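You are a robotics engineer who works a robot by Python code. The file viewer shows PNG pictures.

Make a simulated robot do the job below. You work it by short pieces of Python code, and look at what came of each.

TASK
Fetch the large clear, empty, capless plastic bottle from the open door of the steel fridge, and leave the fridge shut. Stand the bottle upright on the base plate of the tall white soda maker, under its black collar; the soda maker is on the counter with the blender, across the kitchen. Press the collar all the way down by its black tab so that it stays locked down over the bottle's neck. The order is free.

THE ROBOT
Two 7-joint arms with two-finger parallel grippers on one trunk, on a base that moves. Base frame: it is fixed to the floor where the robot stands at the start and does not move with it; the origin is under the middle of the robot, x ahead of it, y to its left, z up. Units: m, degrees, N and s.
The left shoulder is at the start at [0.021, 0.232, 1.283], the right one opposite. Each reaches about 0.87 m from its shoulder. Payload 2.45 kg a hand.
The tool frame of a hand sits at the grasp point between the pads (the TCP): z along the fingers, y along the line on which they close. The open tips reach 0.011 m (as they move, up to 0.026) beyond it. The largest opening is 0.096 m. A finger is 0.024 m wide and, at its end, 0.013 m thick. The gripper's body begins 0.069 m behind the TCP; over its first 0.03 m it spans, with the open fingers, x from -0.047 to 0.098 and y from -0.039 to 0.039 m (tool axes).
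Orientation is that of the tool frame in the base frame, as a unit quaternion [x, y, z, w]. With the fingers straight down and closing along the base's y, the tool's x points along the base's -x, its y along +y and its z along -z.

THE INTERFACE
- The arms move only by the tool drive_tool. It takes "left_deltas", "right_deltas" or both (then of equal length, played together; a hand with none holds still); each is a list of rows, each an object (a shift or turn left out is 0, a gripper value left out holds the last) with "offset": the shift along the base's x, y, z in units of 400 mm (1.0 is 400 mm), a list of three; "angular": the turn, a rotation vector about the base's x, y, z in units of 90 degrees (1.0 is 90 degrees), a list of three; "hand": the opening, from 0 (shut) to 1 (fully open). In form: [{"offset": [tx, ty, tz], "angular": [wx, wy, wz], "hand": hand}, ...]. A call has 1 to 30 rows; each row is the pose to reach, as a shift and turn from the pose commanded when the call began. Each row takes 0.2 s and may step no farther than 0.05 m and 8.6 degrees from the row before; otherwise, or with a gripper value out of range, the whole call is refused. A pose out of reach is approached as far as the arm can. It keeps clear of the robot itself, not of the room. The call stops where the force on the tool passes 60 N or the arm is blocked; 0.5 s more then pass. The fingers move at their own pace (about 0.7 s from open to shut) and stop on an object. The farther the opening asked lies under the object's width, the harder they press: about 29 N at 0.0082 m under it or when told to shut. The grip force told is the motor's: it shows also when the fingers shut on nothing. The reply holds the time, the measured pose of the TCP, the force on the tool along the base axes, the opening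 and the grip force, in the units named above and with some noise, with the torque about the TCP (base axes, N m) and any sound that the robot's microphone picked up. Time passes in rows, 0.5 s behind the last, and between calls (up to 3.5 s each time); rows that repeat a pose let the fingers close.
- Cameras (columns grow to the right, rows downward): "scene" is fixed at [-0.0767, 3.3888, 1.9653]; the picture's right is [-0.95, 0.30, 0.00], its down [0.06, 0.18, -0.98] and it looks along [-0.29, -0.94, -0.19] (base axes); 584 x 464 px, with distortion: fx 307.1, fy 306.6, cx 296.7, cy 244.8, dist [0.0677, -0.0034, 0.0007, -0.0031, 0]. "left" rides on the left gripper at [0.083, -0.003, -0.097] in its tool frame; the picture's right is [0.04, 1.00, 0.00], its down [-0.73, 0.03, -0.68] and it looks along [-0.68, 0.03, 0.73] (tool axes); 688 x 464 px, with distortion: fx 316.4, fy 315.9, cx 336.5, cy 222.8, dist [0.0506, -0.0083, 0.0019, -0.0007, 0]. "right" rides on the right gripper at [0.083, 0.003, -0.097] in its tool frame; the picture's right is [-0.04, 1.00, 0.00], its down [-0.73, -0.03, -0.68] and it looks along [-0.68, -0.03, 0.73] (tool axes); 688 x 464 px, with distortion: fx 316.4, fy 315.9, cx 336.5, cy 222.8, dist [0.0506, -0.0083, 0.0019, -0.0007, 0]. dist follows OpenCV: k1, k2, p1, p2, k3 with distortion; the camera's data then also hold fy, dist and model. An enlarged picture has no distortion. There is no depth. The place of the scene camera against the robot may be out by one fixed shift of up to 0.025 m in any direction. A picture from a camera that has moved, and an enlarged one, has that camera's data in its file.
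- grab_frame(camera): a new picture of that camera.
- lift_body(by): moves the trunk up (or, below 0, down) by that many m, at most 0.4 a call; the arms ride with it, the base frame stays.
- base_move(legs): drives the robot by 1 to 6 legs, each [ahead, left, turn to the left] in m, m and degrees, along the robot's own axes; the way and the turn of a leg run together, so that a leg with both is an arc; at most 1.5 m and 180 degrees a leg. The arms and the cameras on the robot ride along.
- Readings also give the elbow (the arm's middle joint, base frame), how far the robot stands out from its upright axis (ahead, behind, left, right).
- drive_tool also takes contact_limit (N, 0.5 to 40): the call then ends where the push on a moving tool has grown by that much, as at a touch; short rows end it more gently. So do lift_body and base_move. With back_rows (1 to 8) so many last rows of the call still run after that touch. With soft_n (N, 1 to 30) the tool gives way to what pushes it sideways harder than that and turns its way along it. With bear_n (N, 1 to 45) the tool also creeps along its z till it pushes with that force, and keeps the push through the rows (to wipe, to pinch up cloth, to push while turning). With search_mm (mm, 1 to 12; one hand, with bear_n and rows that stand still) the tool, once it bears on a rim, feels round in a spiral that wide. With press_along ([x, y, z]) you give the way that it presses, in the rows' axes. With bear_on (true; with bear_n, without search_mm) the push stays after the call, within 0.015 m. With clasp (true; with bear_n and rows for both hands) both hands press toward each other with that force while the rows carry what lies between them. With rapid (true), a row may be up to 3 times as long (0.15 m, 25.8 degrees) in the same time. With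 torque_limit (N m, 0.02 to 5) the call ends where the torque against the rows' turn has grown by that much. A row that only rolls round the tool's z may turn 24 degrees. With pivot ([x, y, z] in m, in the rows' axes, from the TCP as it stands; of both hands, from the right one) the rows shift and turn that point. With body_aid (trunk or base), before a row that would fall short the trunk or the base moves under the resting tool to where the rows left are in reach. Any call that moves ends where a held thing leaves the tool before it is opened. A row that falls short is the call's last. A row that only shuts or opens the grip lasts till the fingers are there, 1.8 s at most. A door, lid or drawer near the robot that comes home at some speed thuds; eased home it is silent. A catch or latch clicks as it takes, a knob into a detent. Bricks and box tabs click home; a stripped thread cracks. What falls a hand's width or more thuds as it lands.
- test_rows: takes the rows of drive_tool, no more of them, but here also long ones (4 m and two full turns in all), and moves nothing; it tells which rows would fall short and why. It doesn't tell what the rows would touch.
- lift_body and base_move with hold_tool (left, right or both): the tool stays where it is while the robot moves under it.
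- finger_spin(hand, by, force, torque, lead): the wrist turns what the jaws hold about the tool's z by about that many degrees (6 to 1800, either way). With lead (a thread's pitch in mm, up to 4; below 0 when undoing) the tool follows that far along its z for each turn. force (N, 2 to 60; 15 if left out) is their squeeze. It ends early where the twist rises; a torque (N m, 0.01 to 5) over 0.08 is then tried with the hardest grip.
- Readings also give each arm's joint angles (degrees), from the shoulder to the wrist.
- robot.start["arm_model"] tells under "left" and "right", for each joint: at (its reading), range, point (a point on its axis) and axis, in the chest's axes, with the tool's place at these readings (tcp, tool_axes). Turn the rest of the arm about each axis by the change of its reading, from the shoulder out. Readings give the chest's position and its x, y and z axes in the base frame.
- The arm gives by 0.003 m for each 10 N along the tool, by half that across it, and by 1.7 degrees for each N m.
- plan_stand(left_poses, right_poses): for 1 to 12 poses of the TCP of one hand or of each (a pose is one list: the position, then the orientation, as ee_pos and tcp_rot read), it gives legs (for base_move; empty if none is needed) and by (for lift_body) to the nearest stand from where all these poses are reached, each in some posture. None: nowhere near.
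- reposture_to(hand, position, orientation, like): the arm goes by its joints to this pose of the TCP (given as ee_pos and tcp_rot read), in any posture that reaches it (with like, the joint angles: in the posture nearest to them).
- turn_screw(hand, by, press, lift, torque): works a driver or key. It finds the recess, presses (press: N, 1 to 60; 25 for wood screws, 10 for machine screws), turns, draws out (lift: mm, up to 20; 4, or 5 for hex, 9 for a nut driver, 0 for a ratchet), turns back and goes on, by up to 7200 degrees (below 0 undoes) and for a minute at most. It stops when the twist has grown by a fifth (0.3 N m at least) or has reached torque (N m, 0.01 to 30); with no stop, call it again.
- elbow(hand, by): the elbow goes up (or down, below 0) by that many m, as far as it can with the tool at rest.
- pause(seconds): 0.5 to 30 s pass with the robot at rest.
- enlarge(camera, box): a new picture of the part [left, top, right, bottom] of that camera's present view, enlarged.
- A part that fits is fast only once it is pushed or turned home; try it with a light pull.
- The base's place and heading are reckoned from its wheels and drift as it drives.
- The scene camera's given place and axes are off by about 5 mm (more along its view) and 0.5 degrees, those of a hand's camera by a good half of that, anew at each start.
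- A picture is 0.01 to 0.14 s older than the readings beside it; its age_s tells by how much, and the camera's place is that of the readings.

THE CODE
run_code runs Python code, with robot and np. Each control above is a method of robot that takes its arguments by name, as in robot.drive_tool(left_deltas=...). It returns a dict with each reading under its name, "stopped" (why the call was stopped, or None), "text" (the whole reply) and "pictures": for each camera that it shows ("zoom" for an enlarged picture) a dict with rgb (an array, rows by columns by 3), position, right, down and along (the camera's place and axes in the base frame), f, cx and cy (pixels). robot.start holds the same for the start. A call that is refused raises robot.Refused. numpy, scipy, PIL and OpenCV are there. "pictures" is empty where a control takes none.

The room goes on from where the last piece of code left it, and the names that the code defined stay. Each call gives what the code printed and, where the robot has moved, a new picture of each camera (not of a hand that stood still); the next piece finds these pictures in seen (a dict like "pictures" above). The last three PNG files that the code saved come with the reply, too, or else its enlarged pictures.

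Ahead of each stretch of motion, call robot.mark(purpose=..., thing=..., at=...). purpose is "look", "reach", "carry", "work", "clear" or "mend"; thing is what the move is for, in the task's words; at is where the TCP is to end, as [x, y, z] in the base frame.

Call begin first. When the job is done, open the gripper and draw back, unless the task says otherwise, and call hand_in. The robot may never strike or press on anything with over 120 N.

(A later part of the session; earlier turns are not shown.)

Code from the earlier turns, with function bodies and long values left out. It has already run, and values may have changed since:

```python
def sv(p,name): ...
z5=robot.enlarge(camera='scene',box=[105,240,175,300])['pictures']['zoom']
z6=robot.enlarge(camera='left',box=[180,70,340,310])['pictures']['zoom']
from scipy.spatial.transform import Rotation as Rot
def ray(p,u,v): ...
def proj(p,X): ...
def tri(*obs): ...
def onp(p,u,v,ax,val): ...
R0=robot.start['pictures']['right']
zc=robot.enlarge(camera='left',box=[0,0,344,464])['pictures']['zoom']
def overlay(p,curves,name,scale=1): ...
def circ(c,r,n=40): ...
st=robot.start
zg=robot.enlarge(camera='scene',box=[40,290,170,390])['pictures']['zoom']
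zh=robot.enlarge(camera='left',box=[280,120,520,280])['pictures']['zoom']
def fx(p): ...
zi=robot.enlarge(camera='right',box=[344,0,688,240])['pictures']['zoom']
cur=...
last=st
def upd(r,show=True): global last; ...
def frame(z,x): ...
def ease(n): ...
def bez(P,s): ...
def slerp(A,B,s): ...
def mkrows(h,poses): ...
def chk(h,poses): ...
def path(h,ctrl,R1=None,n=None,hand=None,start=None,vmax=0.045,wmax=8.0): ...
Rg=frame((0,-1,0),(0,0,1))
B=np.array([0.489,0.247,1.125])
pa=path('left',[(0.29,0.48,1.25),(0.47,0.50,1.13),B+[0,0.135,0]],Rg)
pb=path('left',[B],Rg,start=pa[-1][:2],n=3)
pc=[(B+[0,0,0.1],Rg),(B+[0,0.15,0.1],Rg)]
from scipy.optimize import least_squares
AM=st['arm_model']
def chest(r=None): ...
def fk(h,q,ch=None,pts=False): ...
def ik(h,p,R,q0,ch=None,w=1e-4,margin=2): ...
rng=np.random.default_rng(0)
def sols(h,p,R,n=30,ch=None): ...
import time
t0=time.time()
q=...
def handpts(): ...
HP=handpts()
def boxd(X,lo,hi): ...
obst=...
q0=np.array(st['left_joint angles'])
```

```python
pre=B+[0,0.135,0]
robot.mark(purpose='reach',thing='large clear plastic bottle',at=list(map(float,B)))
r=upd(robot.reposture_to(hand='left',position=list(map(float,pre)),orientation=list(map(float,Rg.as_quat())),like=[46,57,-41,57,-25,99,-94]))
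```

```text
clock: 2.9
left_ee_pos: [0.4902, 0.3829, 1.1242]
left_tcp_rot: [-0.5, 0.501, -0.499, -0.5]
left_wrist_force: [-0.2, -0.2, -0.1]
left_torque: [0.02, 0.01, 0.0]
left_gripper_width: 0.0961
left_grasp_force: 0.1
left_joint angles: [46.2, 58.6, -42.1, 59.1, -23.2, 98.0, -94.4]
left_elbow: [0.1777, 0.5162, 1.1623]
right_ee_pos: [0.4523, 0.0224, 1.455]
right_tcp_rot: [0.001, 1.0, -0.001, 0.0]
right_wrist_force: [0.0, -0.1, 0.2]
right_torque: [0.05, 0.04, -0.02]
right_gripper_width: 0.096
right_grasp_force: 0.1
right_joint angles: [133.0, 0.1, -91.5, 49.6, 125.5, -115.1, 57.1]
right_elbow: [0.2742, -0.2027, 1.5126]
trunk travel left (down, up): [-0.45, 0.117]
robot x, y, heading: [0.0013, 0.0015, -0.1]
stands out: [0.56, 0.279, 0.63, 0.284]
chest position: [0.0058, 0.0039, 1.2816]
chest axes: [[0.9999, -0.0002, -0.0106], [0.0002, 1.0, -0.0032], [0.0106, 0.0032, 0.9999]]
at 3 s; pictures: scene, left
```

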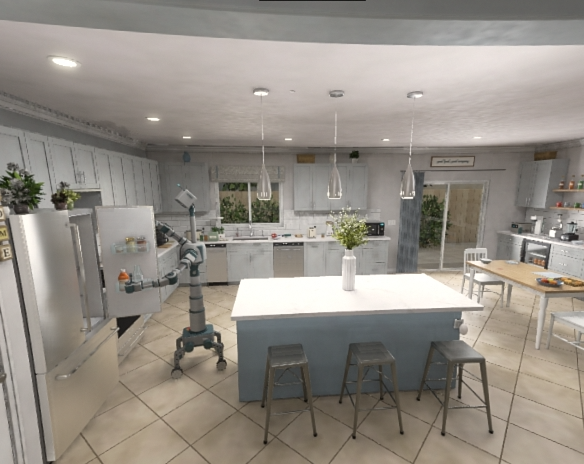

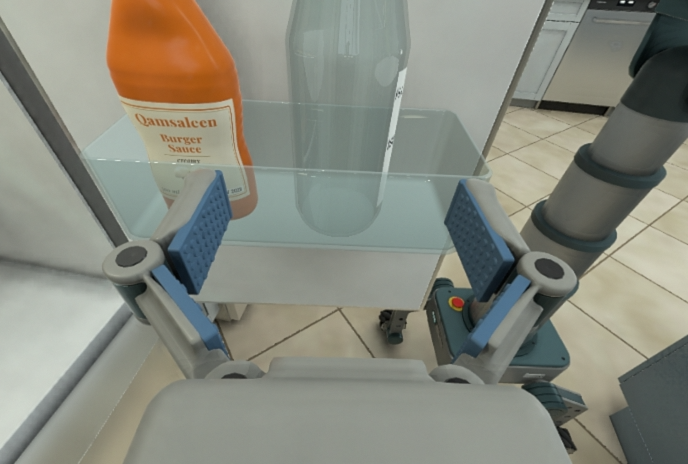

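```python
L1=seen['left']
cs=[circ((0.489,0.247,z),r) for z,r in((1.152,0.0395),(1.125,0.0395),(1.08,0.0395),(1.003,0.0395))]
cs.append([(0.3837,0.3034,1.0816),(0.3807,0.1874,1.0816),(0.666,0.178,1.08),(0.6687,0.2934,1.0786),(0.3837,0.3034,1.0816)])
overlay(L1,cs,'z1.png',scale=1.6)
print('bin front rim free',tri((L1,490,177),(z6,412,82)),tri((L1,490,177),(fx(z5),367,320)))
print('bin back rim free',tri((L1,453,109),(z6,243,72)))
print('label top',tri((L1,404,70),(z6,357,213)))
print('door bottom free',tri((L1,423,309),(zc,275,11)))
```

```text
bin front rim free (array([0.3842, 0.3037, 1.0864]), [0.0004, 0.0004]) (array([0.3817, 0.2983, 1.0811]), [0.0019, 0.0019])
bin back rim free (array([0.3799, 0.1901, 1.0864]), [0.0017, 0.0017])
label top (array([0.4504, 0.2696, 1.1442]), [0.0035, 0.0035])
door bottom free (array([0.3321, 0.1916, 0.7497]), [0.002, 0.002])
at 3 s; pictures: z1.png
```

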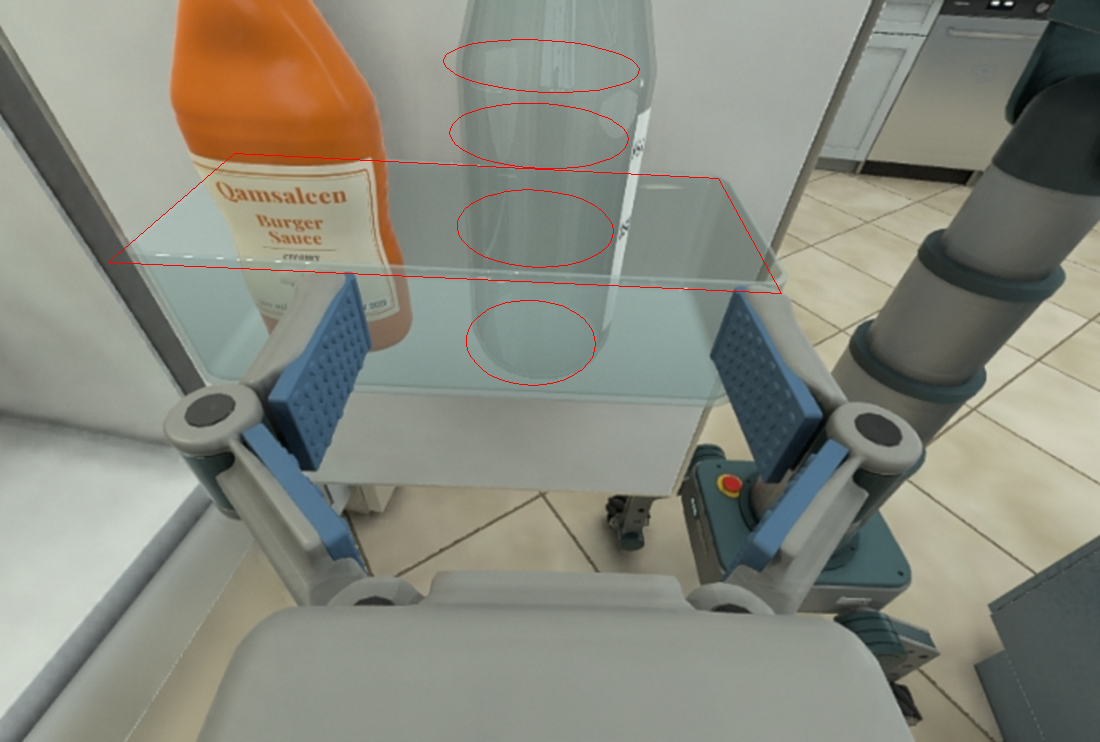

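```python
B=np.array([0.4845,0.248,1.128])
robot.mark(purpose='reach',thing='large clear plastic bottle',at=list(map(float,B)))
pa=path('left',[B+[0,0.09,0],B+[0,0.05,0],B],Rg,n=8)
pa+= [(B,Rg,0.76)]*2
print(chk('left',pa))
r=upd(robot.drive_tool(left_deltas=mkrows('left',pa)))
```

```text
(10, np.float64(0.0205), np.float64(0.03))
clock: 6.3
left_ee_pos: [0.4838, 0.2467, 1.1274]
left_tcp_rot: [0.501, -0.498, 0.5, 0.5]
left_wrist_force: [0.6, 0.0, -0.5]
left_mean force: [-0.07, -0.26, -0.06]
left_torque: [0.03, -0.03, 0.0]
left_gripper_width: 0.0806
left_grasp_force: 22.6
left_joint angles: [41.2, 58.4, -43.4, 84.9, -23.5, 73.6, -90.2]
left_elbow: [0.1674, 0.5157, 1.1443]
right_ee_pos: [0.4525, 0.0223, 1.4548]
right_tcp_rot: [0.001, 1.0, -0.001, 0.0]
right_wrist_force: [0.3, 0.0, -0.4]
right_mean force: [-0.1, 0.11, -0.08]
right_torque: [-0.01, -0.02, 0.02]
right_gripper_width: 0.096
right_grasp_force: 0.1
right_joint angles: [133.1, -0.2, -91.4, 49.0, 125.5, -115.3, 56.8]
right_elbow: [0.2739, -0.1995, 1.5143]
left joints allow a turn about the tool's z of: [110.0, -290.0]
trunk travel left (down, up): [-0.45, 0.117]
robot x, y, heading: [0.0012, 0.0015, -0.1]
stands out: [0.544, 0.279, 0.592, 0.285]
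chest position: [0.0064, 0.0031, 1.2811]
chest axes: [[0.9999, 0.0, -0.011], [0.0, 1.0, -0.0028], [0.011, 0.0028, 0.9999]]
at 6 s; pictures: scene, left
```

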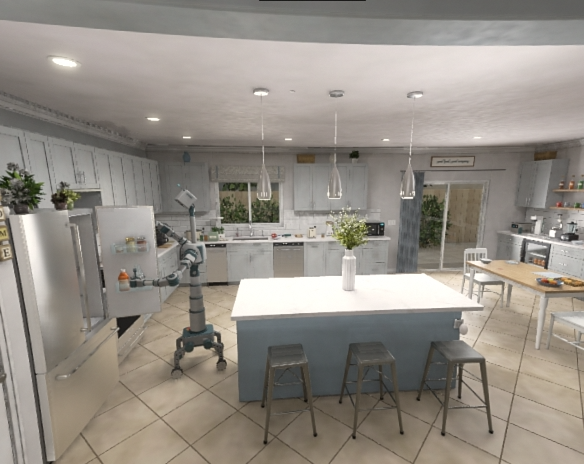

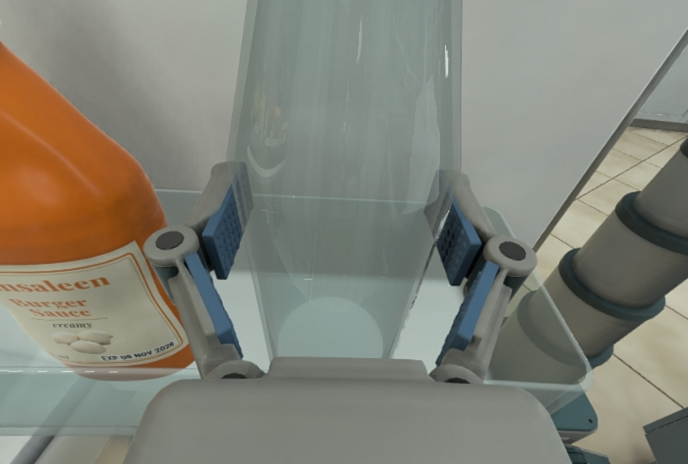

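```python
def hd(a,pitch=0):
    a=np.radians(a);p=np.radians(pitch)
    return frame((np.cos(a)*np.cos(p),np.sin(a)*np.cos(p),-np.sin(p)),(np.cos(a)*np.sin(p),np.sin(a)*np.sin(p),np.cos(p)))
p0=cur['left'][0].copy()
up=p0+[0,0.0,0.103]
pa=[(p0+[0,0,z],Rg) for z in(0.008,0.025,0.048,0.072,0.091,0.101)]
pa+=[(up+[0,y,0],Rg) for y in(0.010,0.030,0.055,0.082,0.108)]
s0=pa[-1][0]
P=[s0,s0+[0,0.08,0],(0.33,0.47,1.12),(0.30,0.37,1.07)]
n=14
for i in range(1,n+1):
    t=i/n;s=t+0.35*t*t*(1-t)*2 
    s=min(s,1)
    pa.append((bez(P,s),slerp(Rg,hd(-20),3*t*t-2*t**3)))
print(chk('left',pa))
for o in pa:
    X=o[1].apply(HP)+o[0]
    bp=np.array([o[0]+[0.042*np.cos(a),0.042*np.sin(a),z] for a in np.linspace(0,6.28,16) for z in(-0.125,-0.06,0,0.03)])
    print(o[0].round(3),{k:(round(float(boxd(X,*v)),3),round(float(boxd(bp,*v)),3)) for k,v in obst.items() if k!='bottle'})
print(robot.test_rows(left_deltas=mkrows('left',pa))['text'])
for u,v in((372,10),(372,100),(374,150)): print('R0 hinge edge',onp(R0,u,v,0,0.77))
print([onp(zc,u,v,2,0.728) for u,v in((271,5),(246,4))])
print([onp(zc,u,v,0,0.325) for u,v in((0,285),(0,262),(0,172),(100,105))])
print([onp(zi,u,v,0,0.40) for u,v in((597,218),(672,0))],[onp(zi,u,v,1,0.07) for u,v in((597,218),(672,0))])
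```

```text
(25, np.float64(0.0282), np.float64(7.45))
[0.484 0.247 1.135] {'door': (0.045, 0.015), 'ubin': (0.127, 0.195), 'lbin': (0.012, 0.0)}
[0.484 0.247 1.152] {'door': (0.045, 0.015), 'ubin': (0.11, 0.178), 'lbin': (0.026, 0.0)}
[0.484 0.247 1.175] {'door': (0.045, 0.015), 'ubin': (0.087, 0.155), 'lbin': (0.048, 0.0)}
[0.484 0.247 1.199] {'door': (0.045, 0.015), 'ubin': (0.064, 0.131), 'lbin': (0.071, 0.0)}
[0.484 0.247 1.218] {'door': (0.045, 0.015), 'ubin': (0.045, 0.112), 'lbin': (0.09, 0.011)}
[0.484 0.247 1.228] {'door': (0.045, 0.015), 'ubin': (0.035, 0.102), 'lbin': (0.1, 0.021)}
[0.484 0.257 1.23 ] {'door': (0.055, 0.025), 'ubin': (0.038, 0.1), 'lbin': (0.103, 0.023)}
[0.484 0.277 1.23 ] {'door': (0.075, 0.045), 'ubin': (0.052, 0.1), 'lbin': (0.109, 0.023)}
[0.484 0.302 1.23 ] {'door': (0.1, 0.07), 'ubin': (0.073, 0.1), 'lbin': (0.121, 0.023)}
[0.484 0.329 1.23 ] {'door': (0.127, 0.097), 'ubin': (0.098, 0.1), 'lbin': (0.137, 0.023)}
[0.484 0.355 1.23 ] {'door': (0.153, 0.123), 'ubin': (0.123, 0.1), 'lbin': (0.142, 0.025)}
[0.481 0.372 1.229] {'door': (0.169, 0.14), 'ubin': (0.131, 0.104), 'lbin': (0.145, 0.033)}
[0.474 0.388 1.223] {'door': (0.182, 0.157), 'ubin': (0.142, 0.115), 'lbin': (0.146, 0.045)}
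[0.461 0.403 1.214] {'door': (0.192, 0.171), 'ubin': (0.155, 0.129), 'lbin': (0.143, 0.057)}
[0.444 0.416 1.201] {'door': (0.199, 0.184), 'ubin': (0.169, 0.146), 'lbin': (0.136, 0.069)}
[0.424 0.425 1.186] {'door': (0.202, 0.193), 'ubin': (0.184, 0.164), 'lbin': (0.127, 0.078)}
[0.403 0.43  1.169] {'door': (0.201, 0.198), 'ubin': (0.197, 0.182), 'lbin': (0.117, 0.083)}
[0.381 0.431 1.151] {'door': (0.196, 0.199), 'ubin': (0.207, 0.198), 'lbin': (0.108, 0.084)}
[0.36  0.428 1.133] {'door': (0.187, 0.196), 'ubin': (0.218, 0.214), 'lbin': (0.1, 0.083)}
[0.342 0.421 1.117] {'door': (0.177, 0.19), 'ubin': (0.227, 0.228), 'lbin': (0.095, 0.08)}
[0.327 0.412 1.103] {'door': (0.165, 0.18), 'ubin': (0.236, 0.24), 'lbin': (0.092, 0.078)}
[0.316 0.401 1.091] {'door': (0.152, 0.169), 'ubin': (0.242, 0.25), 'lbin': (0.09, 0.074)}
[0.308 0.389 1.081] {'door': (0.14, 0.158), 'ubin': (0.247, 0.258), 'lbin': (0.089, 0.069)}
[0.303 0.378 1.074] {'door': (0.129, 0.148), 'ubin': (0.251, 0.264), 'lbin': (0.089, 0.065)}
[0.3  0.37 1.07] {'door': (0.121, 0.14), 'ubin': (0.254, 0.267), 'lbin': (0.09, 0.062)}
every row is in reach
R0 hinge edge [ 0.77    0.2388 -0.8794]
R0 hinge edge [0.77   0.1239 0.5495]
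R0 hinge edge [0.77   0.1038 0.8581]
[array([0.3272, 0.1787, 0.728 ]), array([0.3276, 0.1289, 0.728 ])]
[array([0.325 , 0.1975, 1.409 ]), array([0.325 , 0.1873, 1.3962]), array([0.325 , 0.1305, 1.3254]), array([0.325 , 0.1326, 1.2236])]
[array([0.4   , 0.0875, 1.4917]), array([0.4   , 0.1795, 1.3823])] [array([0.3913, 0.07  , 1.5096]), array([0.3784, 0.07  , 1.5054])]
at 6 s; pictures: scene
```

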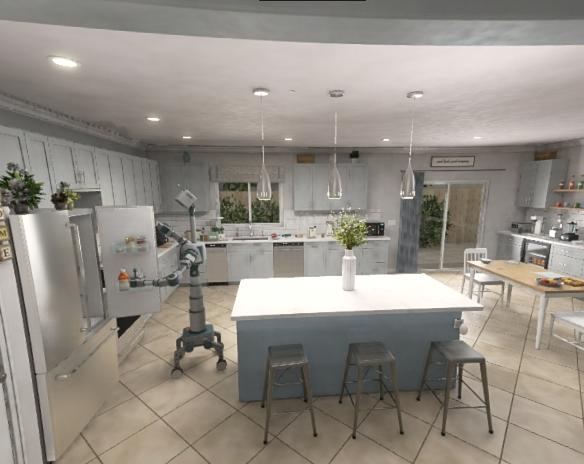

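```python
robot.mark(purpose='carry',thing='large clear plastic bottle',at=[0.30,0.37,1.07])
r=upd(robot.drive_tool(left_deltas=mkrows('left',pa)))
```

```text
clock: 12.1
left_ee_pos: [0.299, 0.369, 1.0721]
left_tcp_rot: [0.698, -0.125, 0.694, 0.126]
left_wrist_force: [0.4, 0.1, -1.2]
left_torque: [0.01, -0.01, -0.06]
left_gripper_width: 0.0806
left_grasp_force: 22.6
left_joint angles: [103.7, 130.8, -144.0, 136.6, 43.0, 21.3, -173.8]
left_elbow: [-0.1772, 0.5075, 1.2099]
right_ee_pos: [0.4522, 0.022, 1.4547]
right_tcp_rot: [0.001, 1.0, -0.001, 0.0]
right_wrist_force: [-0.8, -0.1, 0.5]
right_torque: [0.03, 0.0, 0.01]
right_gripper_width: 0.096
right_grasp_force: 0.1
right_joint angles: [133.0, -0.5, -91.6, 48.1, 125.3, -115.5, 56.3]
right_elbow: [0.2748, -0.1999, 1.5128]
left joints allow a turn about the tool's z of: [60.0, -360.0]
trunk travel left (down, up): [-0.45, 0.117]
robot x, y, heading: [0.0012, 0.0015, -0.1]
stands out: [0.506, 0.281, 0.584, 0.285]
chest position: [0.0041, 0.0033, 1.2802]
chest axes: [[1.0, -0.0002, -0.0092], [0.0001, 1.0, -0.0028], [0.0092, 0.0028, 1.0]]
at 12 s; pictures: scene, left
```

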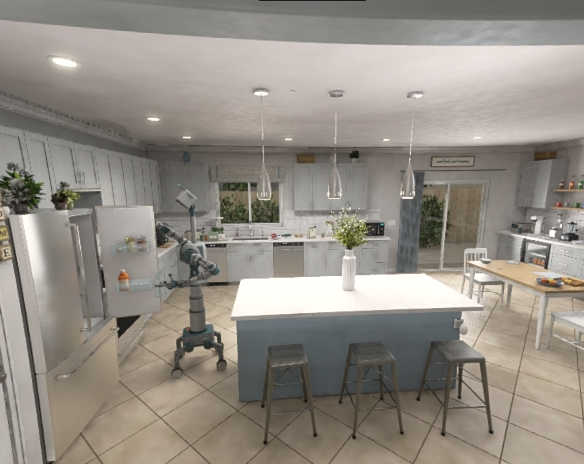

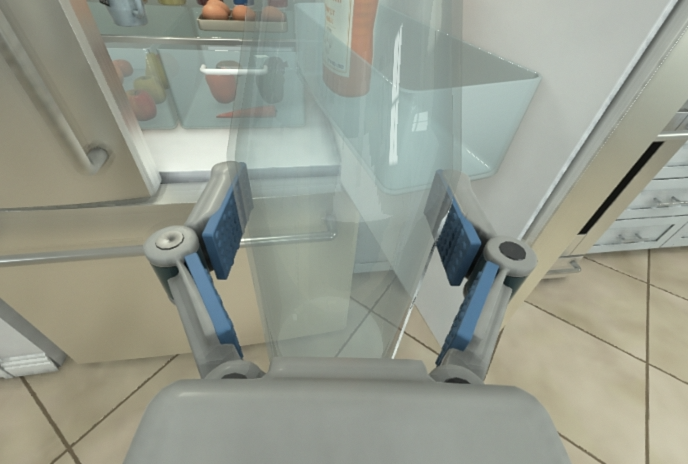

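```python
L2=seen['left']
print('left door corner',tri((L2,148,200),(zh,345,251),(fx(zg),201,232)))
print('left door inner corner',tri((L2,161,183),(zh,319,286)))
print('handle root',tri((L2,97,157),(zh,403,322),(fx(zg),182,183)))
print('freezer handle R',tri((L2,333,236),(fx(zg),342,181)))
print('freezer bottom R',tri((L2,346,329),(fx(zg),352,412)))
print('freezer bottom L',tri((L2,75,364),(zh,524,52)))
print([onp(L2,u,v,2,0.728) for u,v in((0,208),(70,205),(148,200))])
Hn=np.array([0.765,0.14])
# base shift and pre-push pose in the present frame
shift=np.array([0.08,0.27,0])
ch=chest();ch2=(ch[0]+shift,ch[1])
def rz(a): a=np.radians(a);return np.array([[np.cos(a),-np.sin(a)],[np.sin(a),np.cos(a)]])
c0=np.array([0.49,0.123])
def contact(th): return Hn+rz(-th)@(c0-Hn)
for th in(0,25,50,75,100,102): print(th,contact(th))
for z in(1.15,1.25):
  for h0 in(70,):
    pre=np.array([0.475,0.05,z])
    ss=sols('right',pre,hd(h0),n=14,ch=ch2)
    for q in ss:
        qq=q.copy();E=0;mg=99
        for th in np.linspace(0,102,10):
            qq,e=ik('right',np.r_[contact(th),z],hd(h0-(h0-15)*th/102),qq,ch=ch2,w=3e-3);E=max(E,e)
        print(z,q.round(0),fk('right',q,ch2,True)[2][3].round(2),'->',qq.round(0),round(E,4))
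```

```text
left door corner (array([0.8441, 0.5776, 0.7127]), [0.0016, 0.0045, 0.0033])
left door inner corner (array([0.9099, 0.5579, 0.7057]), [0.0006, 0.0006])
handle root (array([0.8453, 0.6219, 0.8258]), [0.0036, 0.0027, 0.0013])
freezer handle R (array([0.7002, 0.2097, 0.62  ]), [0.0024, 0.0024])
freezer bottom R (array([0.7559, 0.1165, 0.0345]), [0.0016, 0.0016])
freezer bottom L (array([0.9373, 1.0011, 0.0532]), [0.0015, 0.0015])
[array([0.8724, 0.8196, 0.728 ]), array([0.8461, 0.7074, 0.728 ]), array([0.8203, 0.5724, 0.728 ])]
0 [0.49  0.123]
25 [0.5086 0.2408]
50 [0.5752 0.3397]
75 [0.6774 0.4012]
100 [0.796  0.4138]
102 [0.8055 0.4125]
1.15 [ -6.  67.  -3. 121. 151. -40.  96.] [ 0.12 -0.28  1.14] -> [ 45. -21. -16.  59.   5. -15. 170.] 0.0469
1.15 [ -6.  61.   1. 121. 142. -44. 103.] [ 0.11 -0.26  1.11] -> [ 45. -21. -16.  59.   5. -15. 170.] 0.0469
1.15 [ -4.  73.  -9. 121. 162. -38.  86.] [ 0.12 -0.29  1.18] -> [ 69.  -6. -77.  55. 154.  44.  90.] 0.0002
1.15 [ -43.  106.   11.  121.   38.   44. -145.] [ 0.19 -0.29  1.33] -> [ -64.  145.   53.   97.  108.   10. -170.] 0.2601
1.15 [  99.   85. -124.  121. -162.  -38.   53.] [ 0.16 -0.3   1.27] -> [  84.   -6. -106.   55.  -11.  -49.  -69.] 0.0005
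1.15 [ -3.  75. -11. 121. -15.  37. -97.] [ 0.12 -0.29  1.18] -> [ 69.  -6. -76.  55. -27. -43. -90.] 0.0002
1.15 [  6.  15.  25. 121. -77.  87. -48.] [ 0.16 -0.07  0.96] -> [  46.  -21.  -15.   55. -162.    9.  -21.] 0.0521
1.15 [ 118.   83. -145.  121. -157.  -39.   48.] [ 0.16 -0.3   1.29] -> [  89.   -8. -116.   55.   -5.  -50.  -61.] 0.0003
1.15 [ -1.  33.  15. 121. 114. -68. 126.] [ 0.12 -0.16  1.  ] -> [ 45. -21. -16.  59.   5. -15. 170.] 0.0469
1.25 [ 129.   90. -135.  126.    4.   34.  -99.] [ 0.13 -0.31  1.28] -> [  76.   -5.  -70.   61.  -14.  -47. -104.] 0.0003
1.25 [  -9.   99.   -2.  126.   21.   36. -114.] [ 0.14 -0.3   1.33] -> [ -64.  145.   61.   94.  106.    5. -170.] 0.2345
1.25 [ 32.  -1.  37. 126. -88. 113. -26.] [0.3  0.03 1.  ] -> [  53.  -21.  -14.   60. -162.   21.  -18.] 0.0635
1.25 [  -9.   98.   -1.  126. -160.  -36.   67.] [ 0.14 -0.3   1.32] -> [-64. 145.  64. 106.   4. -28. -70.] 0.2153
1.25 [  97.   90. -103.  126.    4.   34.  -99.] [ 0.13 -0.31  1.28] -> [ 79.  -4. -77.  61. -11. -48. -99.] 0.0001
1.25 [  -9.   99.   -2.  126. -160.  -36.   66.] [ 0.14 -0.3   1.33] -> [-64. 145.  64. 106.   4. -28. -70.] 0.2153
1.25 [ 109.   90. -114.  126.    4.   34.  -99.] [ 0.13 -0.31  1.28] -> [  78.   -4.  -74.   61.  -12.  -48. -101.] 0.0002
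1.25 [  3.  62.   8. 126. 136. -45. 126.] [ 0.14 -0.27  1.13] -> [ 52. -21. -16.  65.   6. -27. 170.] 0.0544
1.25 [ 19.  20.  25. 126. 103. -87. 150.] [ 0.23 -0.09  0.99] -> [ 52. -21. -16.  65.   6. -27. 170.] 0.0544
1.25 [ -0.  74.   4. 126. 153. -38. 110.] [ 0.13 -0.29  1.19] -> [ 52. -21. -16.  65.   6. -27. 170.] 0.0544
1.25 [ 13.  33.  19. 126. -69.  72. -34.] [ 0.19 -0.16  1.01] -> [  53.  -21.  -14.   60. -162.   21.  -18.] 0.0635
at 12 s; pictures: none, as the robot has not moved
```

```python
import io,contextlib
Hn=np.array([0.77,0.13])
def arcposes(z,h0,h1,pitch,sh,ths):
    return [(np.r_[contact(th),z]-sh-hd(h0+(h1-h0)*th/102,pitch).apply([0,0,0.024]),hd(h0+(h1-h0)*th/102,pitch)) for th in ths]
for z,h0,h1,pitch in[(1.25,70,15,0),(1.25,70,15,25),(1.15,70,15,20),(1.35,70,15,20),(1.1,65,15,10),(1.2,60,20,35)]:
    pre=np.array([0.47,0.04,z])-shift
    pa=path('right',[(0.42,-0.15,1.42),pre],hd(h0,pitch),n=12)
    t=robot.test_rows(right_deltas=mkrows('right',pa+arcposes(z,h0,h1,pitch,shift,np.linspace(0,103,10))))
    print(z,h0,h1,pitch,t['text'])
```

```text
1.25 70 15 0 right hand would fall short: row 18, 19, 20, 21, 22 (row 18: joint 3, 5 at its end (1 is at the shoulder); short by 0.011 m and 2.0 degrees; another posture of the arm reaches the last pose; with body_aid the robot looks for a place from which the rows are in reach)
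1.25 70 15 25 right hand would fall short: row 15, 16, 18, 19, 20, 21, 22 (row 15: joint 3, 7 at its end (1 is at the shoulder); short by 0.027 m and 3.0 degrees; another posture of the arm reaches the last pose; with body_aid the robot looks for a place from which the rows are in reach)
1.15 70 15 20 right hand would fall short: row 18, 19, 20, 21, 22 (row 18: joint 3, 5 at its end (1 is at the shoulder); short by 0.052 m and 6.0 degrees; another posture of the arm reaches the last pose; with body_aid the robot looks for a place from which the rows are in reach)
1.35 70 15 20 right hand would fall short: row 18, 19, 20, 21, 22 (row 18: joint 3, 5, 7 at its end (1 is at the shoulder); short by 0.048 m and 6.0 degrees; another posture of the arm reaches the last pose; with body_aid the robot looks for a place from which the rows are in reach)
1.1 65 15 10 right hand would fall short: row 11, 20, 21, 22 (row 11: joint 5 at its end (1 is at the shoulder); short by 0.006 m and 1.0 degrees; another posture of the arm reaches the last pose; with body_aid the robot looks for a place from which the rows are in reach)
1.2 60 20 35 right hand would fall short: row 14, 15, 16, 17, 18, 19, 20, 21, 22 (row 14: joint 3, 7 at its end (1 is at the shoulder); short by 0.045 m and 4.0 degrees; another posture of the arm reaches the last pose; with body_aid the robot looks for a place from which the rows are in reach)
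at 12 s; pictures: scene
```

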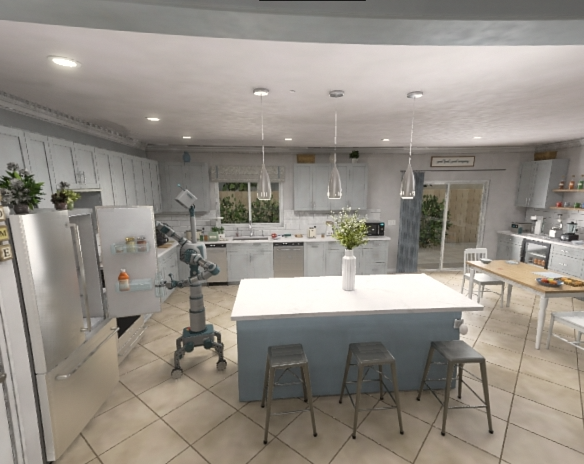

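```python
q0=np.array(last['right_joint angles'])
dbox={'door':((0.32,0.11,0.72),(0.78,0.19,1.78)),'handle':((0.355,0.055,0.8),(0.39,0.13,1.7))}
def armpts(h,q,ch=None):
    p,R,J=fk(h,q,ch,True)
    L=[J[3]+(J[5]-J[3])*s for s in np.linspace(0,1,6)]+[J[1]+(J[3]-J[1])*s for s in np.linspace(0,1,5)]+[J[6]]
    return p,R,R.apply(HP)+p,np.array(L)
for z in(1.2,):
  for pre_w,h0 in(((0.47,0.04),70),):
    pre=np.array([*pre_w,z])-shift
    for seed in([97,80,-103,126,4,34,-99],[60,70,-70,120,4,34,-99]):
        q1,e=ik('right',pre,hd(h0),seed,w=1e-3);print(q1.round(0),e)
        for s in np.linspace(0,1,11):
            p,R,X,L=armpts('right',q0+(q1-q0)*s)
            print('  ',p.round(3),R.apply([0,0,1]).round(2),{k:(round(float(boxd(X,*v)),3),round(float(boxd(L,*v)),3)) for k,v in dbox.items()})
```

```text
[  93.   90. -107.  124.    9.   37. -111.] 3.8629536987758064e-06
   [0.449 0.019 1.459] [ 0.  0. -1.] {'door': (0.016, 0.091), 'handle': (0.004, 0.069)}
   [ 0.534 -0.024  1.432] [ 0.24  0.09 -0.97] {'door': (0.06, 0.147), 'handle': (0.068, 0.136)}
   [ 0.608 -0.076  1.409] [ 0.47  0.13 -0.87] {'door': (0.115, 0.206), 'handle': (0.162, 0.199)}
   [ 0.665 -0.131  1.387] [ 0.66  0.15 -0.73] {'door': (0.177, 0.264), 'handle': (0.246, 0.257)}
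   [ 0.698 -0.181  1.367] [ 0.8   0.18 -0.57] {'door': (0.241, 0.318), 'handle': (0.28, 0.308)}
   [ 0.706 -0.219  1.346] [ 0.89  0.25 -0.39] {'door': (0.292, 0.366), 'handle': (0.311, 0.351)}
   [ 0.688 -0.242  1.322] [ 0.9   0.36 -0.23] {'door': (0.329, 0.406), 'handle': (0.343, 0.387)}
   [ 0.646 -0.251  1.294] [ 0.86  0.51 -0.11] {'door': (0.321, 0.438), 'handle': (0.334, 0.403)}
   [ 0.579 -0.249  1.263] [ 0.74  0.67 -0.03] {'door': (0.31, 0.455), 'handle': (0.301, 0.412)}
   [ 0.493 -0.24   1.23 ] [0.57 0.82 0.  ] {'door': (0.305, 0.455), 'handle': (0.256, 0.42)}
   [ 0.39 -0.23  1.2 ] [ 0.34  0.94 -0.  ] {'door': (0.308, 0.455), 'handle': (0.253, 0.428)}
[  58.   90.  -72.  124.    9.   37. -111.] 4.35217119110734e-06
   [0.449 0.019 1.459] [ 0.  0. -1.] {'door': (0.016, 0.091), 'handle': (0.004, 0.069)}
   [ 0.534 -0.012  1.416] [ 0.18  0.14 -0.97] {'door': (0.051, 0.144), 'handle': (0.064, 0.143)}
   [ 0.608 -0.052  1.375] [ 0.38  0.24 -0.89] {'door': (0.096, 0.199), 'handle': (0.157, 0.21)}
   [ 0.665 -0.098  1.34 ] [ 0.57  0.3  -0.76] {'door': (0.15, 0.254), 'handle': (0.232, 0.267)}
   [ 0.699 -0.146  1.312] [ 0.73  0.34 -0.59] {'door': (0.206, 0.308), 'handle': (0.276, 0.315)}
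   [ 0.708 -0.191  1.291] [ 0.83  0.38 -0.4 ] {'door': (0.263, 0.358), 'handle': (0.303, 0.355)}
   [ 0.69  -0.226  1.276] [ 0.88  0.43 -0.21] {'door': (0.314, 0.402), 'handle': (0.331, 0.385)}
   [ 0.646 -0.246  1.262] [ 0.85  0.53 -0.05] {'door': (0.326, 0.436), 'handle': (0.336, 0.402)}
   [ 0.579 -0.25   1.247] [0.75 0.66 0.05] {'door': (0.317, 0.455), 'handle': (0.308, 0.412)}
   [ 0.492 -0.242  1.227] [0.58 0.81 0.07] {'door': (0.307, 0.455), 'handle': (0.259, 0.421)}
   [ 0.39 -0.23  1.2 ] [ 0.34  0.94 -0.  ] {'door': (0.308, 0.455), 'handle': (0.253, 0.428)}
at 12 s; pictures: none, as the robot has not moved
```

```python
shift=np.array([0.05,0.25,0])
pre=np.array([0.47,0.02,1.22])-shift
q1,e=ik('right',pre,hd(68),[75,80,-80,120,4,34,-99],w=1e-3);print(q1.round(0),e)
robot.mark(purpose='reach',thing='fridge door',at=[0.47,0.02,1.22])
try:
    r=upd(robot.reposture_to(hand='right',position=list(map(float,pre)),orientation=list(map(float,hd(68).as_quat())),like=list(map(float,q1))))
except robot.Refused as ex: print('refused',ex)
```

```text
[  72.   87.  -82.  121.    6.   35. -105.] 2.1758807322748997e-06
clock: 16.7
left_ee_pos: [0.2982, 0.3676, 1.0727]
left_tcp_rot: [0.695, -0.122, 0.699, 0.122]
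left_wrist_force: [0.0, 0.1, -0.4]
left_torque: [-0.01, 0.0, 0.0]
left_gripper_width: 0.0806
left_grasp_force: 22.8
left_joint angles: [105.6, 132.0, -145.2, 136.0, 40.0, 20.9, -171.3]
left_elbow: [-0.1803, 0.4986, 1.201]
right_ee_pos: [0.4213, -0.2306, 1.2186]
right_tcp_rot: [0.586, 0.397, 0.586, -0.394]
right_wrist_force: [0.2, -0.6, 0.4]
right_torque: [0.0, -0.03, -0.03]
right_gripper_width: 0.096
right_grasp_force: 0.1
right_joint angles: [67.6, 87.2, -77.5, 121.4, 5.6, 34.4, -104.7]
right_elbow: [0.0704, -0.5741, 1.273]
trunk travel left (down, up): [-0.45, 0.117]
robot x, y, heading: [0.0012, 0.0015, -0.1]
stands out: [0.48, 0.28, 0.576, 0.642]
chest position: [0.0035, -0.0001, 1.281]
chest axes: [[1.0, 0.0, -0.0083], [0.0, 1.0, 0.0], [0.0083, 0.0, 1.0]]
at 17 s; pictures: scene, right, left
```

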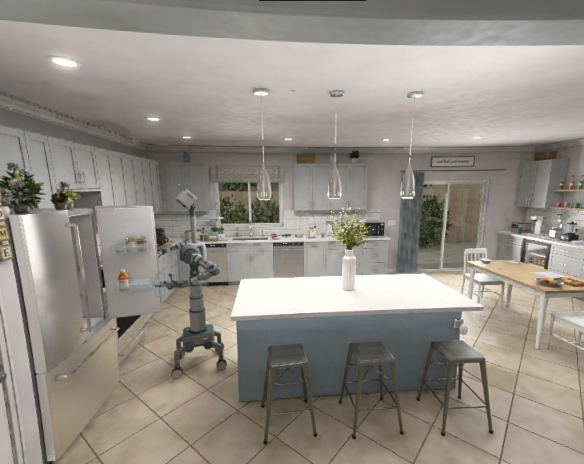

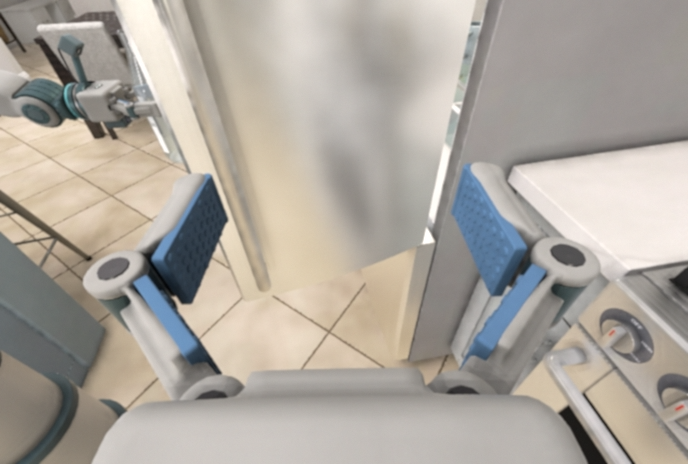

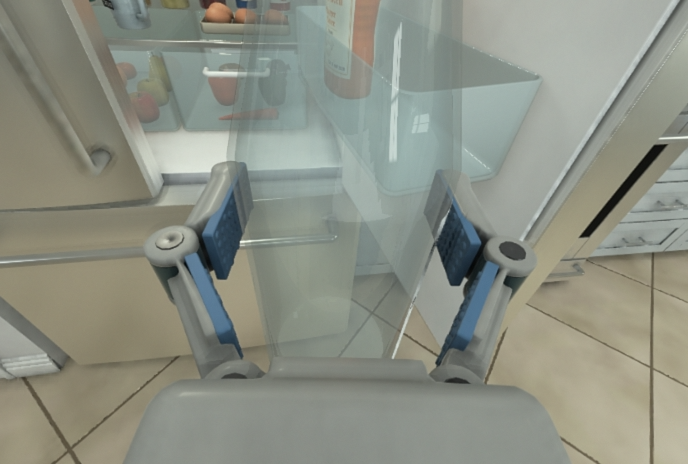

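```python
R1=seen['right']
print(onp(R1,245,299,2,0.72),onp(R1,423,244,2,0.72),'handle',onp(R1,265,290,2,0.826),onp(R1,172,10,1,0.07))
print(onp(R1,473,10,0,0.775))
t=robot.test_rows(right_deltas=mkrows('right',arcposes(1.22,68,15,0,shift,np.linspace(0,104,14))));print(t['text'])
```

```text
[0.3295 0.1264 0.72  ] [0.7677 0.1102 0.72  ] handle [0.3767 0.0495 0.826 ] [0.3763 0.07   1.2474]
[0.775  0.1228 1.2016]
every row is in reach
at 17 s; pictures: scene
```

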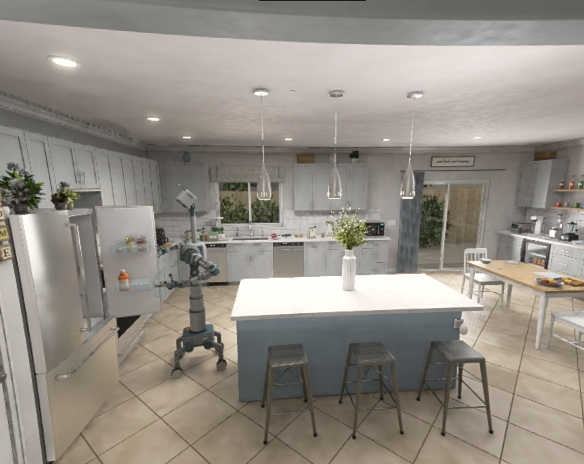

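```python
robot.mark(purpose='reach',thing='fridge door',at=[0.49,0.0,1.22])
r=upd(robot.base_move(legs=[[0.07,0.23,0]]))
```

```text
clock: 19.1
left_ee_pos: [0.3629, 0.6022, 1.0724]
left_tcp_rot: [0.696, -0.118, 0.699, 0.118]
left_wrist_force: [-0.3, 0.0, -1.0]
left_torque: [0.0, 0.01, -0.04]
left_gripper_width: 0.0806
left_grasp_force: 22.7
left_joint angles: [105.6, 132.0, -145.2, 135.9, 40.0, 20.9, -171.3]
left_elbow: [-0.1198, 0.7228, 1.2039]
right_ee_pos: [0.4928, 0.0071, 1.2198]
right_tcp_rot: [0.583, 0.402, 0.582, -0.399]
right_wrist_force: [0.0, 0.0, 0.1]
right_torque: [0.0, 0.0, -0.02]
right_gripper_width: 0.096
right_grasp_force: 0.1
right_joint angles: [67.6, 87.2, -77.4, 121.4, 5.6, 34.5, -104.5]
right_elbow: [0.1459, -0.3417, 1.2696]
trunk travel left (down, up): [-0.449, 0.118]
robot x, y, heading: [0.0657, 0.2277, 0.6]
stands out: [0.48, 0.309, 0.576, 0.641]
chest position: [0.0734, 0.2298, 1.2815]
chest axes: [[0.9999, 0.0142, -0.0082], [-0.0142, 0.9999, -0.0006], [0.0082, 0.0007, 1.0]]
at 19 s; pictures: scene, right, left
```

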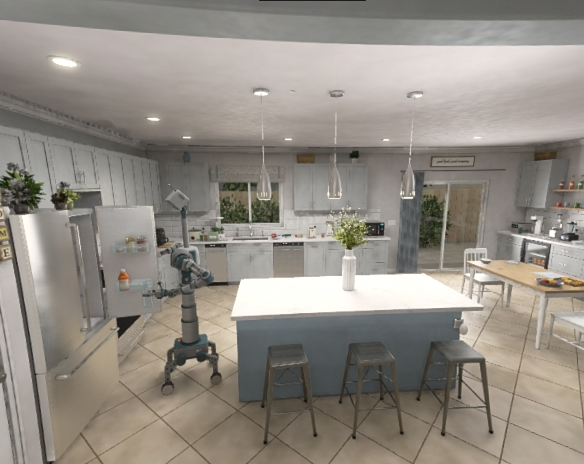

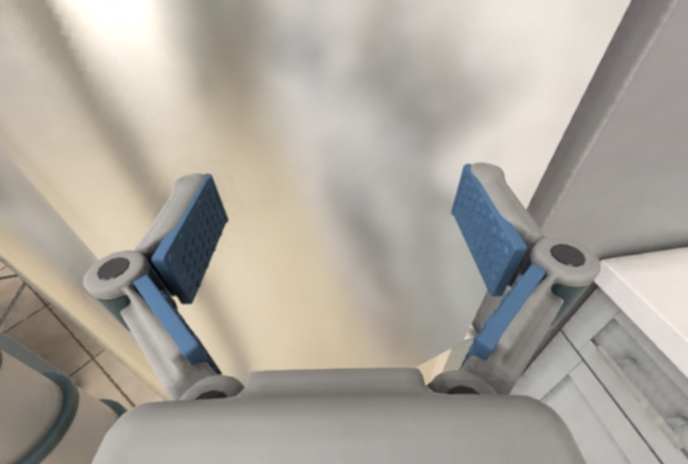

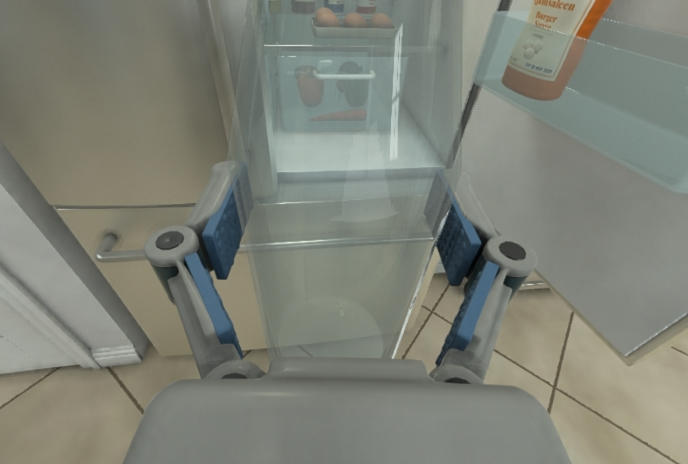

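```python
c0=np.array([0.495,0.121])
inc=np.array([1.8,2.5,3.2,3.9]+[4.5]*14+[4.0,3.5,3.0,2.4,1.8,1.2]);ths=np.cumsum(inc);print(ths[-1])
z=1.22
a0=arcposes(z,68,15,0,0,[0])[0]
p0=cur['right'][0]
pa=[(p0+(a0[0]-p0)*s,hd(68),0.0) for s in(0.1,0.3,0.53,0.74,0.89,1.0)]+[(p,R,0.0) for p,R in arcposes(z,68,15,0,0,ths)]
print(chk('right',pa),pa[-1][0])
t=robot.test_rows(right_deltas=mkrows('right',pa));print(t['text'])
if 'every row' in t['text']:
    robot.mark(purpose='work',thing='fridge door',at=list(map(float,arcposes(z,68,15,0,0,[101])[0][0])))
    r=upd(robot.drive_tool(right_deltas=mkrows('right',pa)))
```

```text
90.30000000000001
(30, np.float64(0.0219), np.float64(2.34)) [0.74   0.3964 1.22  ]
every row is in reach
clock: 26.0
left_ee_pos: [0.363, 0.6026, 1.0724]
left_tcp_rot: [0.696, -0.117, 0.699, 0.118]
left_wrist_force: [-0.6, -0.3, -1.8]
left_torque: [0.01, 0.06, 0.01]
left_gripper_width: 0.0806
left_grasp_force: 22.4
left_joint angles: [105.7, 132.3, -145.5, 136.3, 39.8, 20.7, -171.7]
left_elbow: [-0.1213, 0.7234, 1.2029]
right_ee_pos: [0.7415, 0.395, 1.2184]
right_tcp_rot: [0.695, 0.127, 0.696, -0.13]
right_wrist_force: [-0.3, 0.1, -0.5]
right_torque: [0.01, 0.0, -0.03]
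right_gripper_width: 0.0
right_grasp_force: 23.2
right_joint angles: [68.0, -0.5, -69.5, 76.4, -16.6, -50.6, -106.6]
right_elbow: [0.4155, 0.0339, 1.1623]
right joints allow a turn about the tool's z of: [110.0, -140.0]
trunk travel left (down, up): [-0.449, 0.118]
robot x, y, heading: [0.0657, 0.2277, 0.6]
stands out: [0.701, 0.308, 0.578, 0.292]
chest position: [0.0726, 0.234, 1.2816]
chest axes: [[0.9999, 0.0141, -0.0093], [-0.0142, 0.9999, -0.0032], [0.0092, 0.0033, 1.0]]
heard: click
at 26 s; pictures: scene, right, left
```

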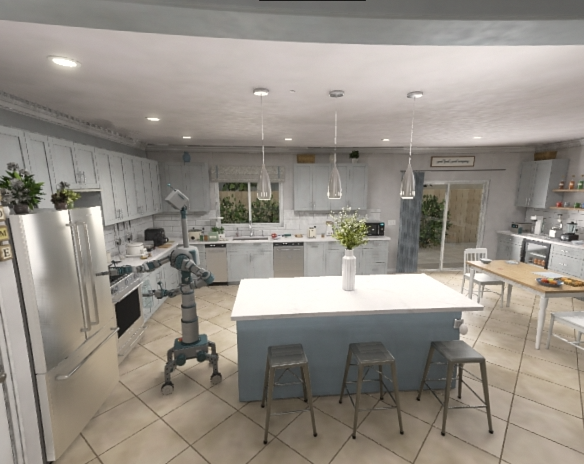

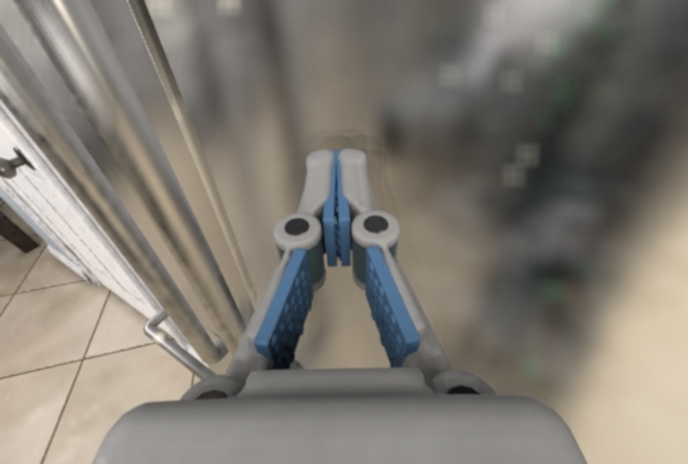

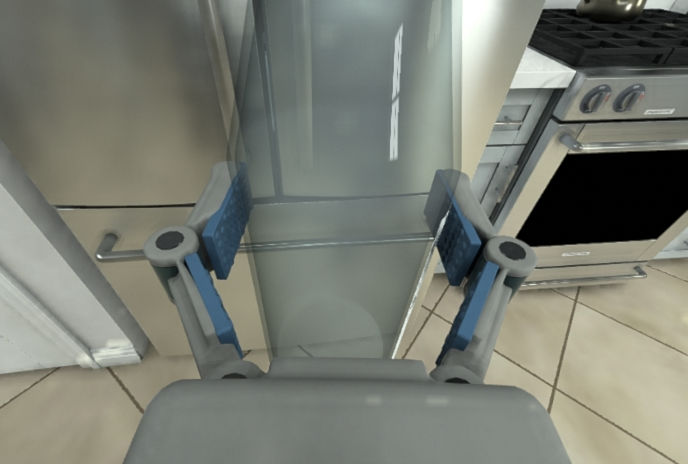

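```python
sv(robot.enlarge(camera='scene',box=[10,195,150,360])['pictures']['zoom'],'z1.png')
sv(robot.enlarge(camera='left',box=[180,100,500,280])['pictures']['zoom'],'z2.png')
zj=robot.enlarge(camera='scene',box=[130,220,420,340])['pictures']['zoom'];sv(zj,'z3.png')
```

```text
at 26 s; pictures: z1.png, z2.png, z3.png
```

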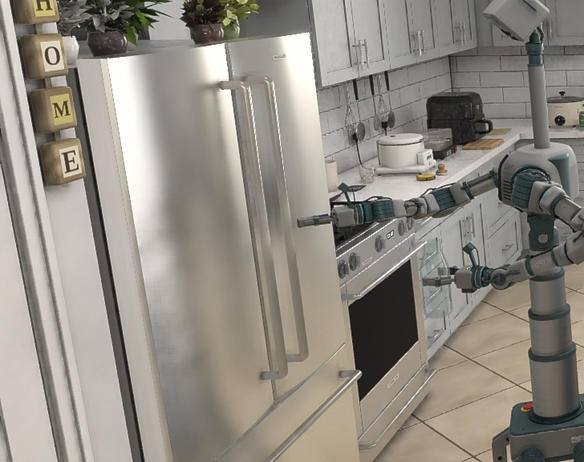

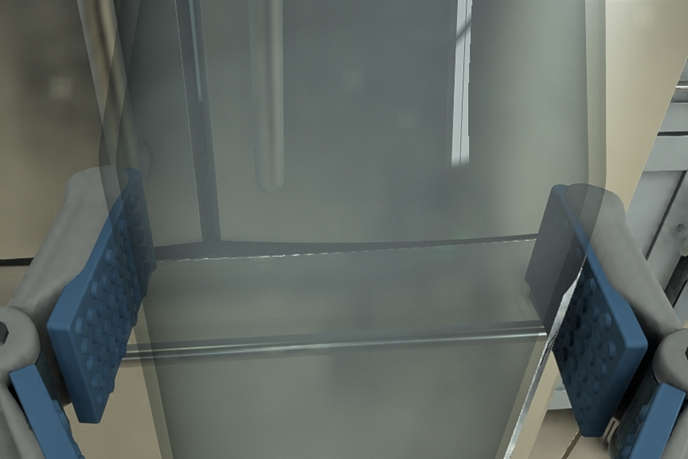

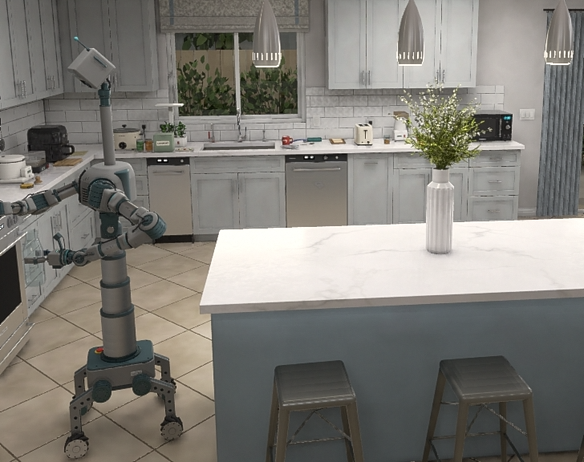

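```python
zk=robot.enlarge(camera='scene',box=[494,190,584,265])['pictures']['zoom'];sv(zk,'z1.png')
sv(robot.enlarge(camera='scene',box=[105,215,235,265])['pictures']['zoom'],'z2.png')
zl=robot.enlarge(camera='scene',box=[325,212,365,244])['pictures']['zoom'];sv(zl,'z3.png')
```

```text
at 26 s; pictures: z1.png, z2.png, z3.png
```

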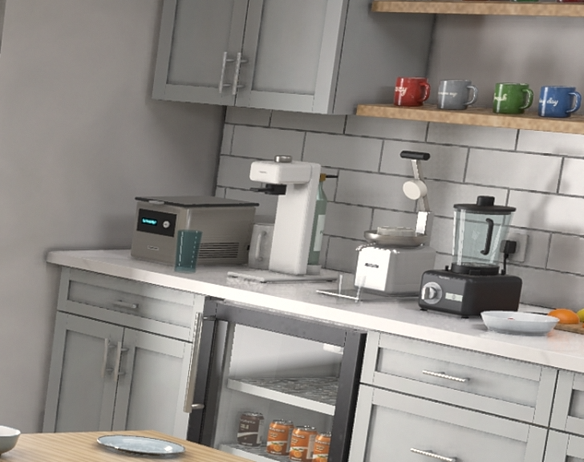

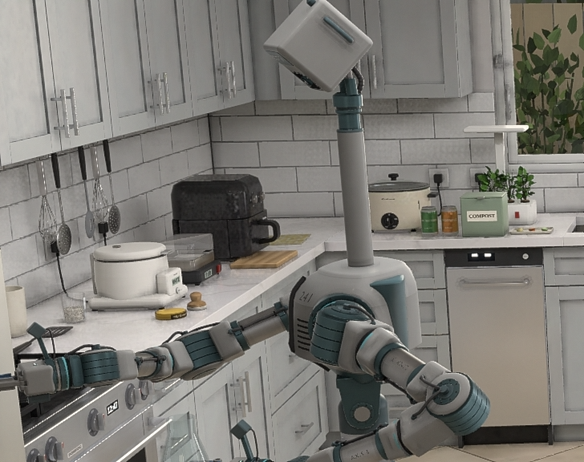

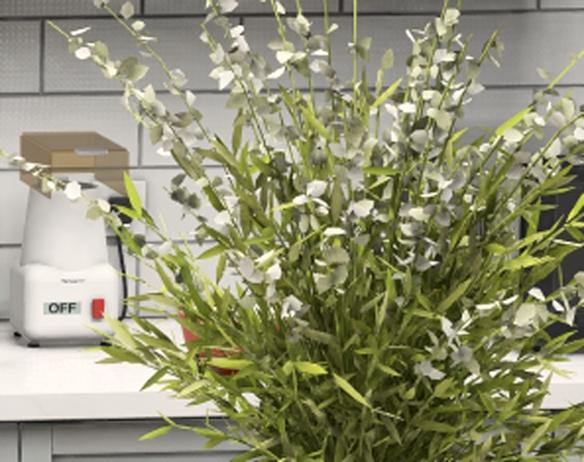

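```python
zm=robot.enlarge(camera='scene',box=[440,220,584,340])['pictures']['zoom'];sv(zm,'z1.png')
zn=robot.enlarge(camera='scene',box=[524,210,554,238])['pictures']['zoom'];sv(zn,'z2.png')
zo=robot.enlarge(camera='scene',box=[350,225,520,345])['pictures']['zoom'];sv(zo,'z3.png')
for z in (zk,zm,zn,zo): print({a:b for a,b in z.items() if a in('f','cx','cy')})
```

```text
{'f': 1934.4, 'cx': -1183.1, 'cy': 338.0}
{'f': 1200.6, 'cx': -521.7, 'cy': 96.0}
{'f': 4809.2, 'cx': -3385.4, 'cy': 549.2}
{'f': 1089.7, 'cx': -188.0, 'cy': 89.6}
at 26 s; pictures: z1.png, z2.png, z3.png
```

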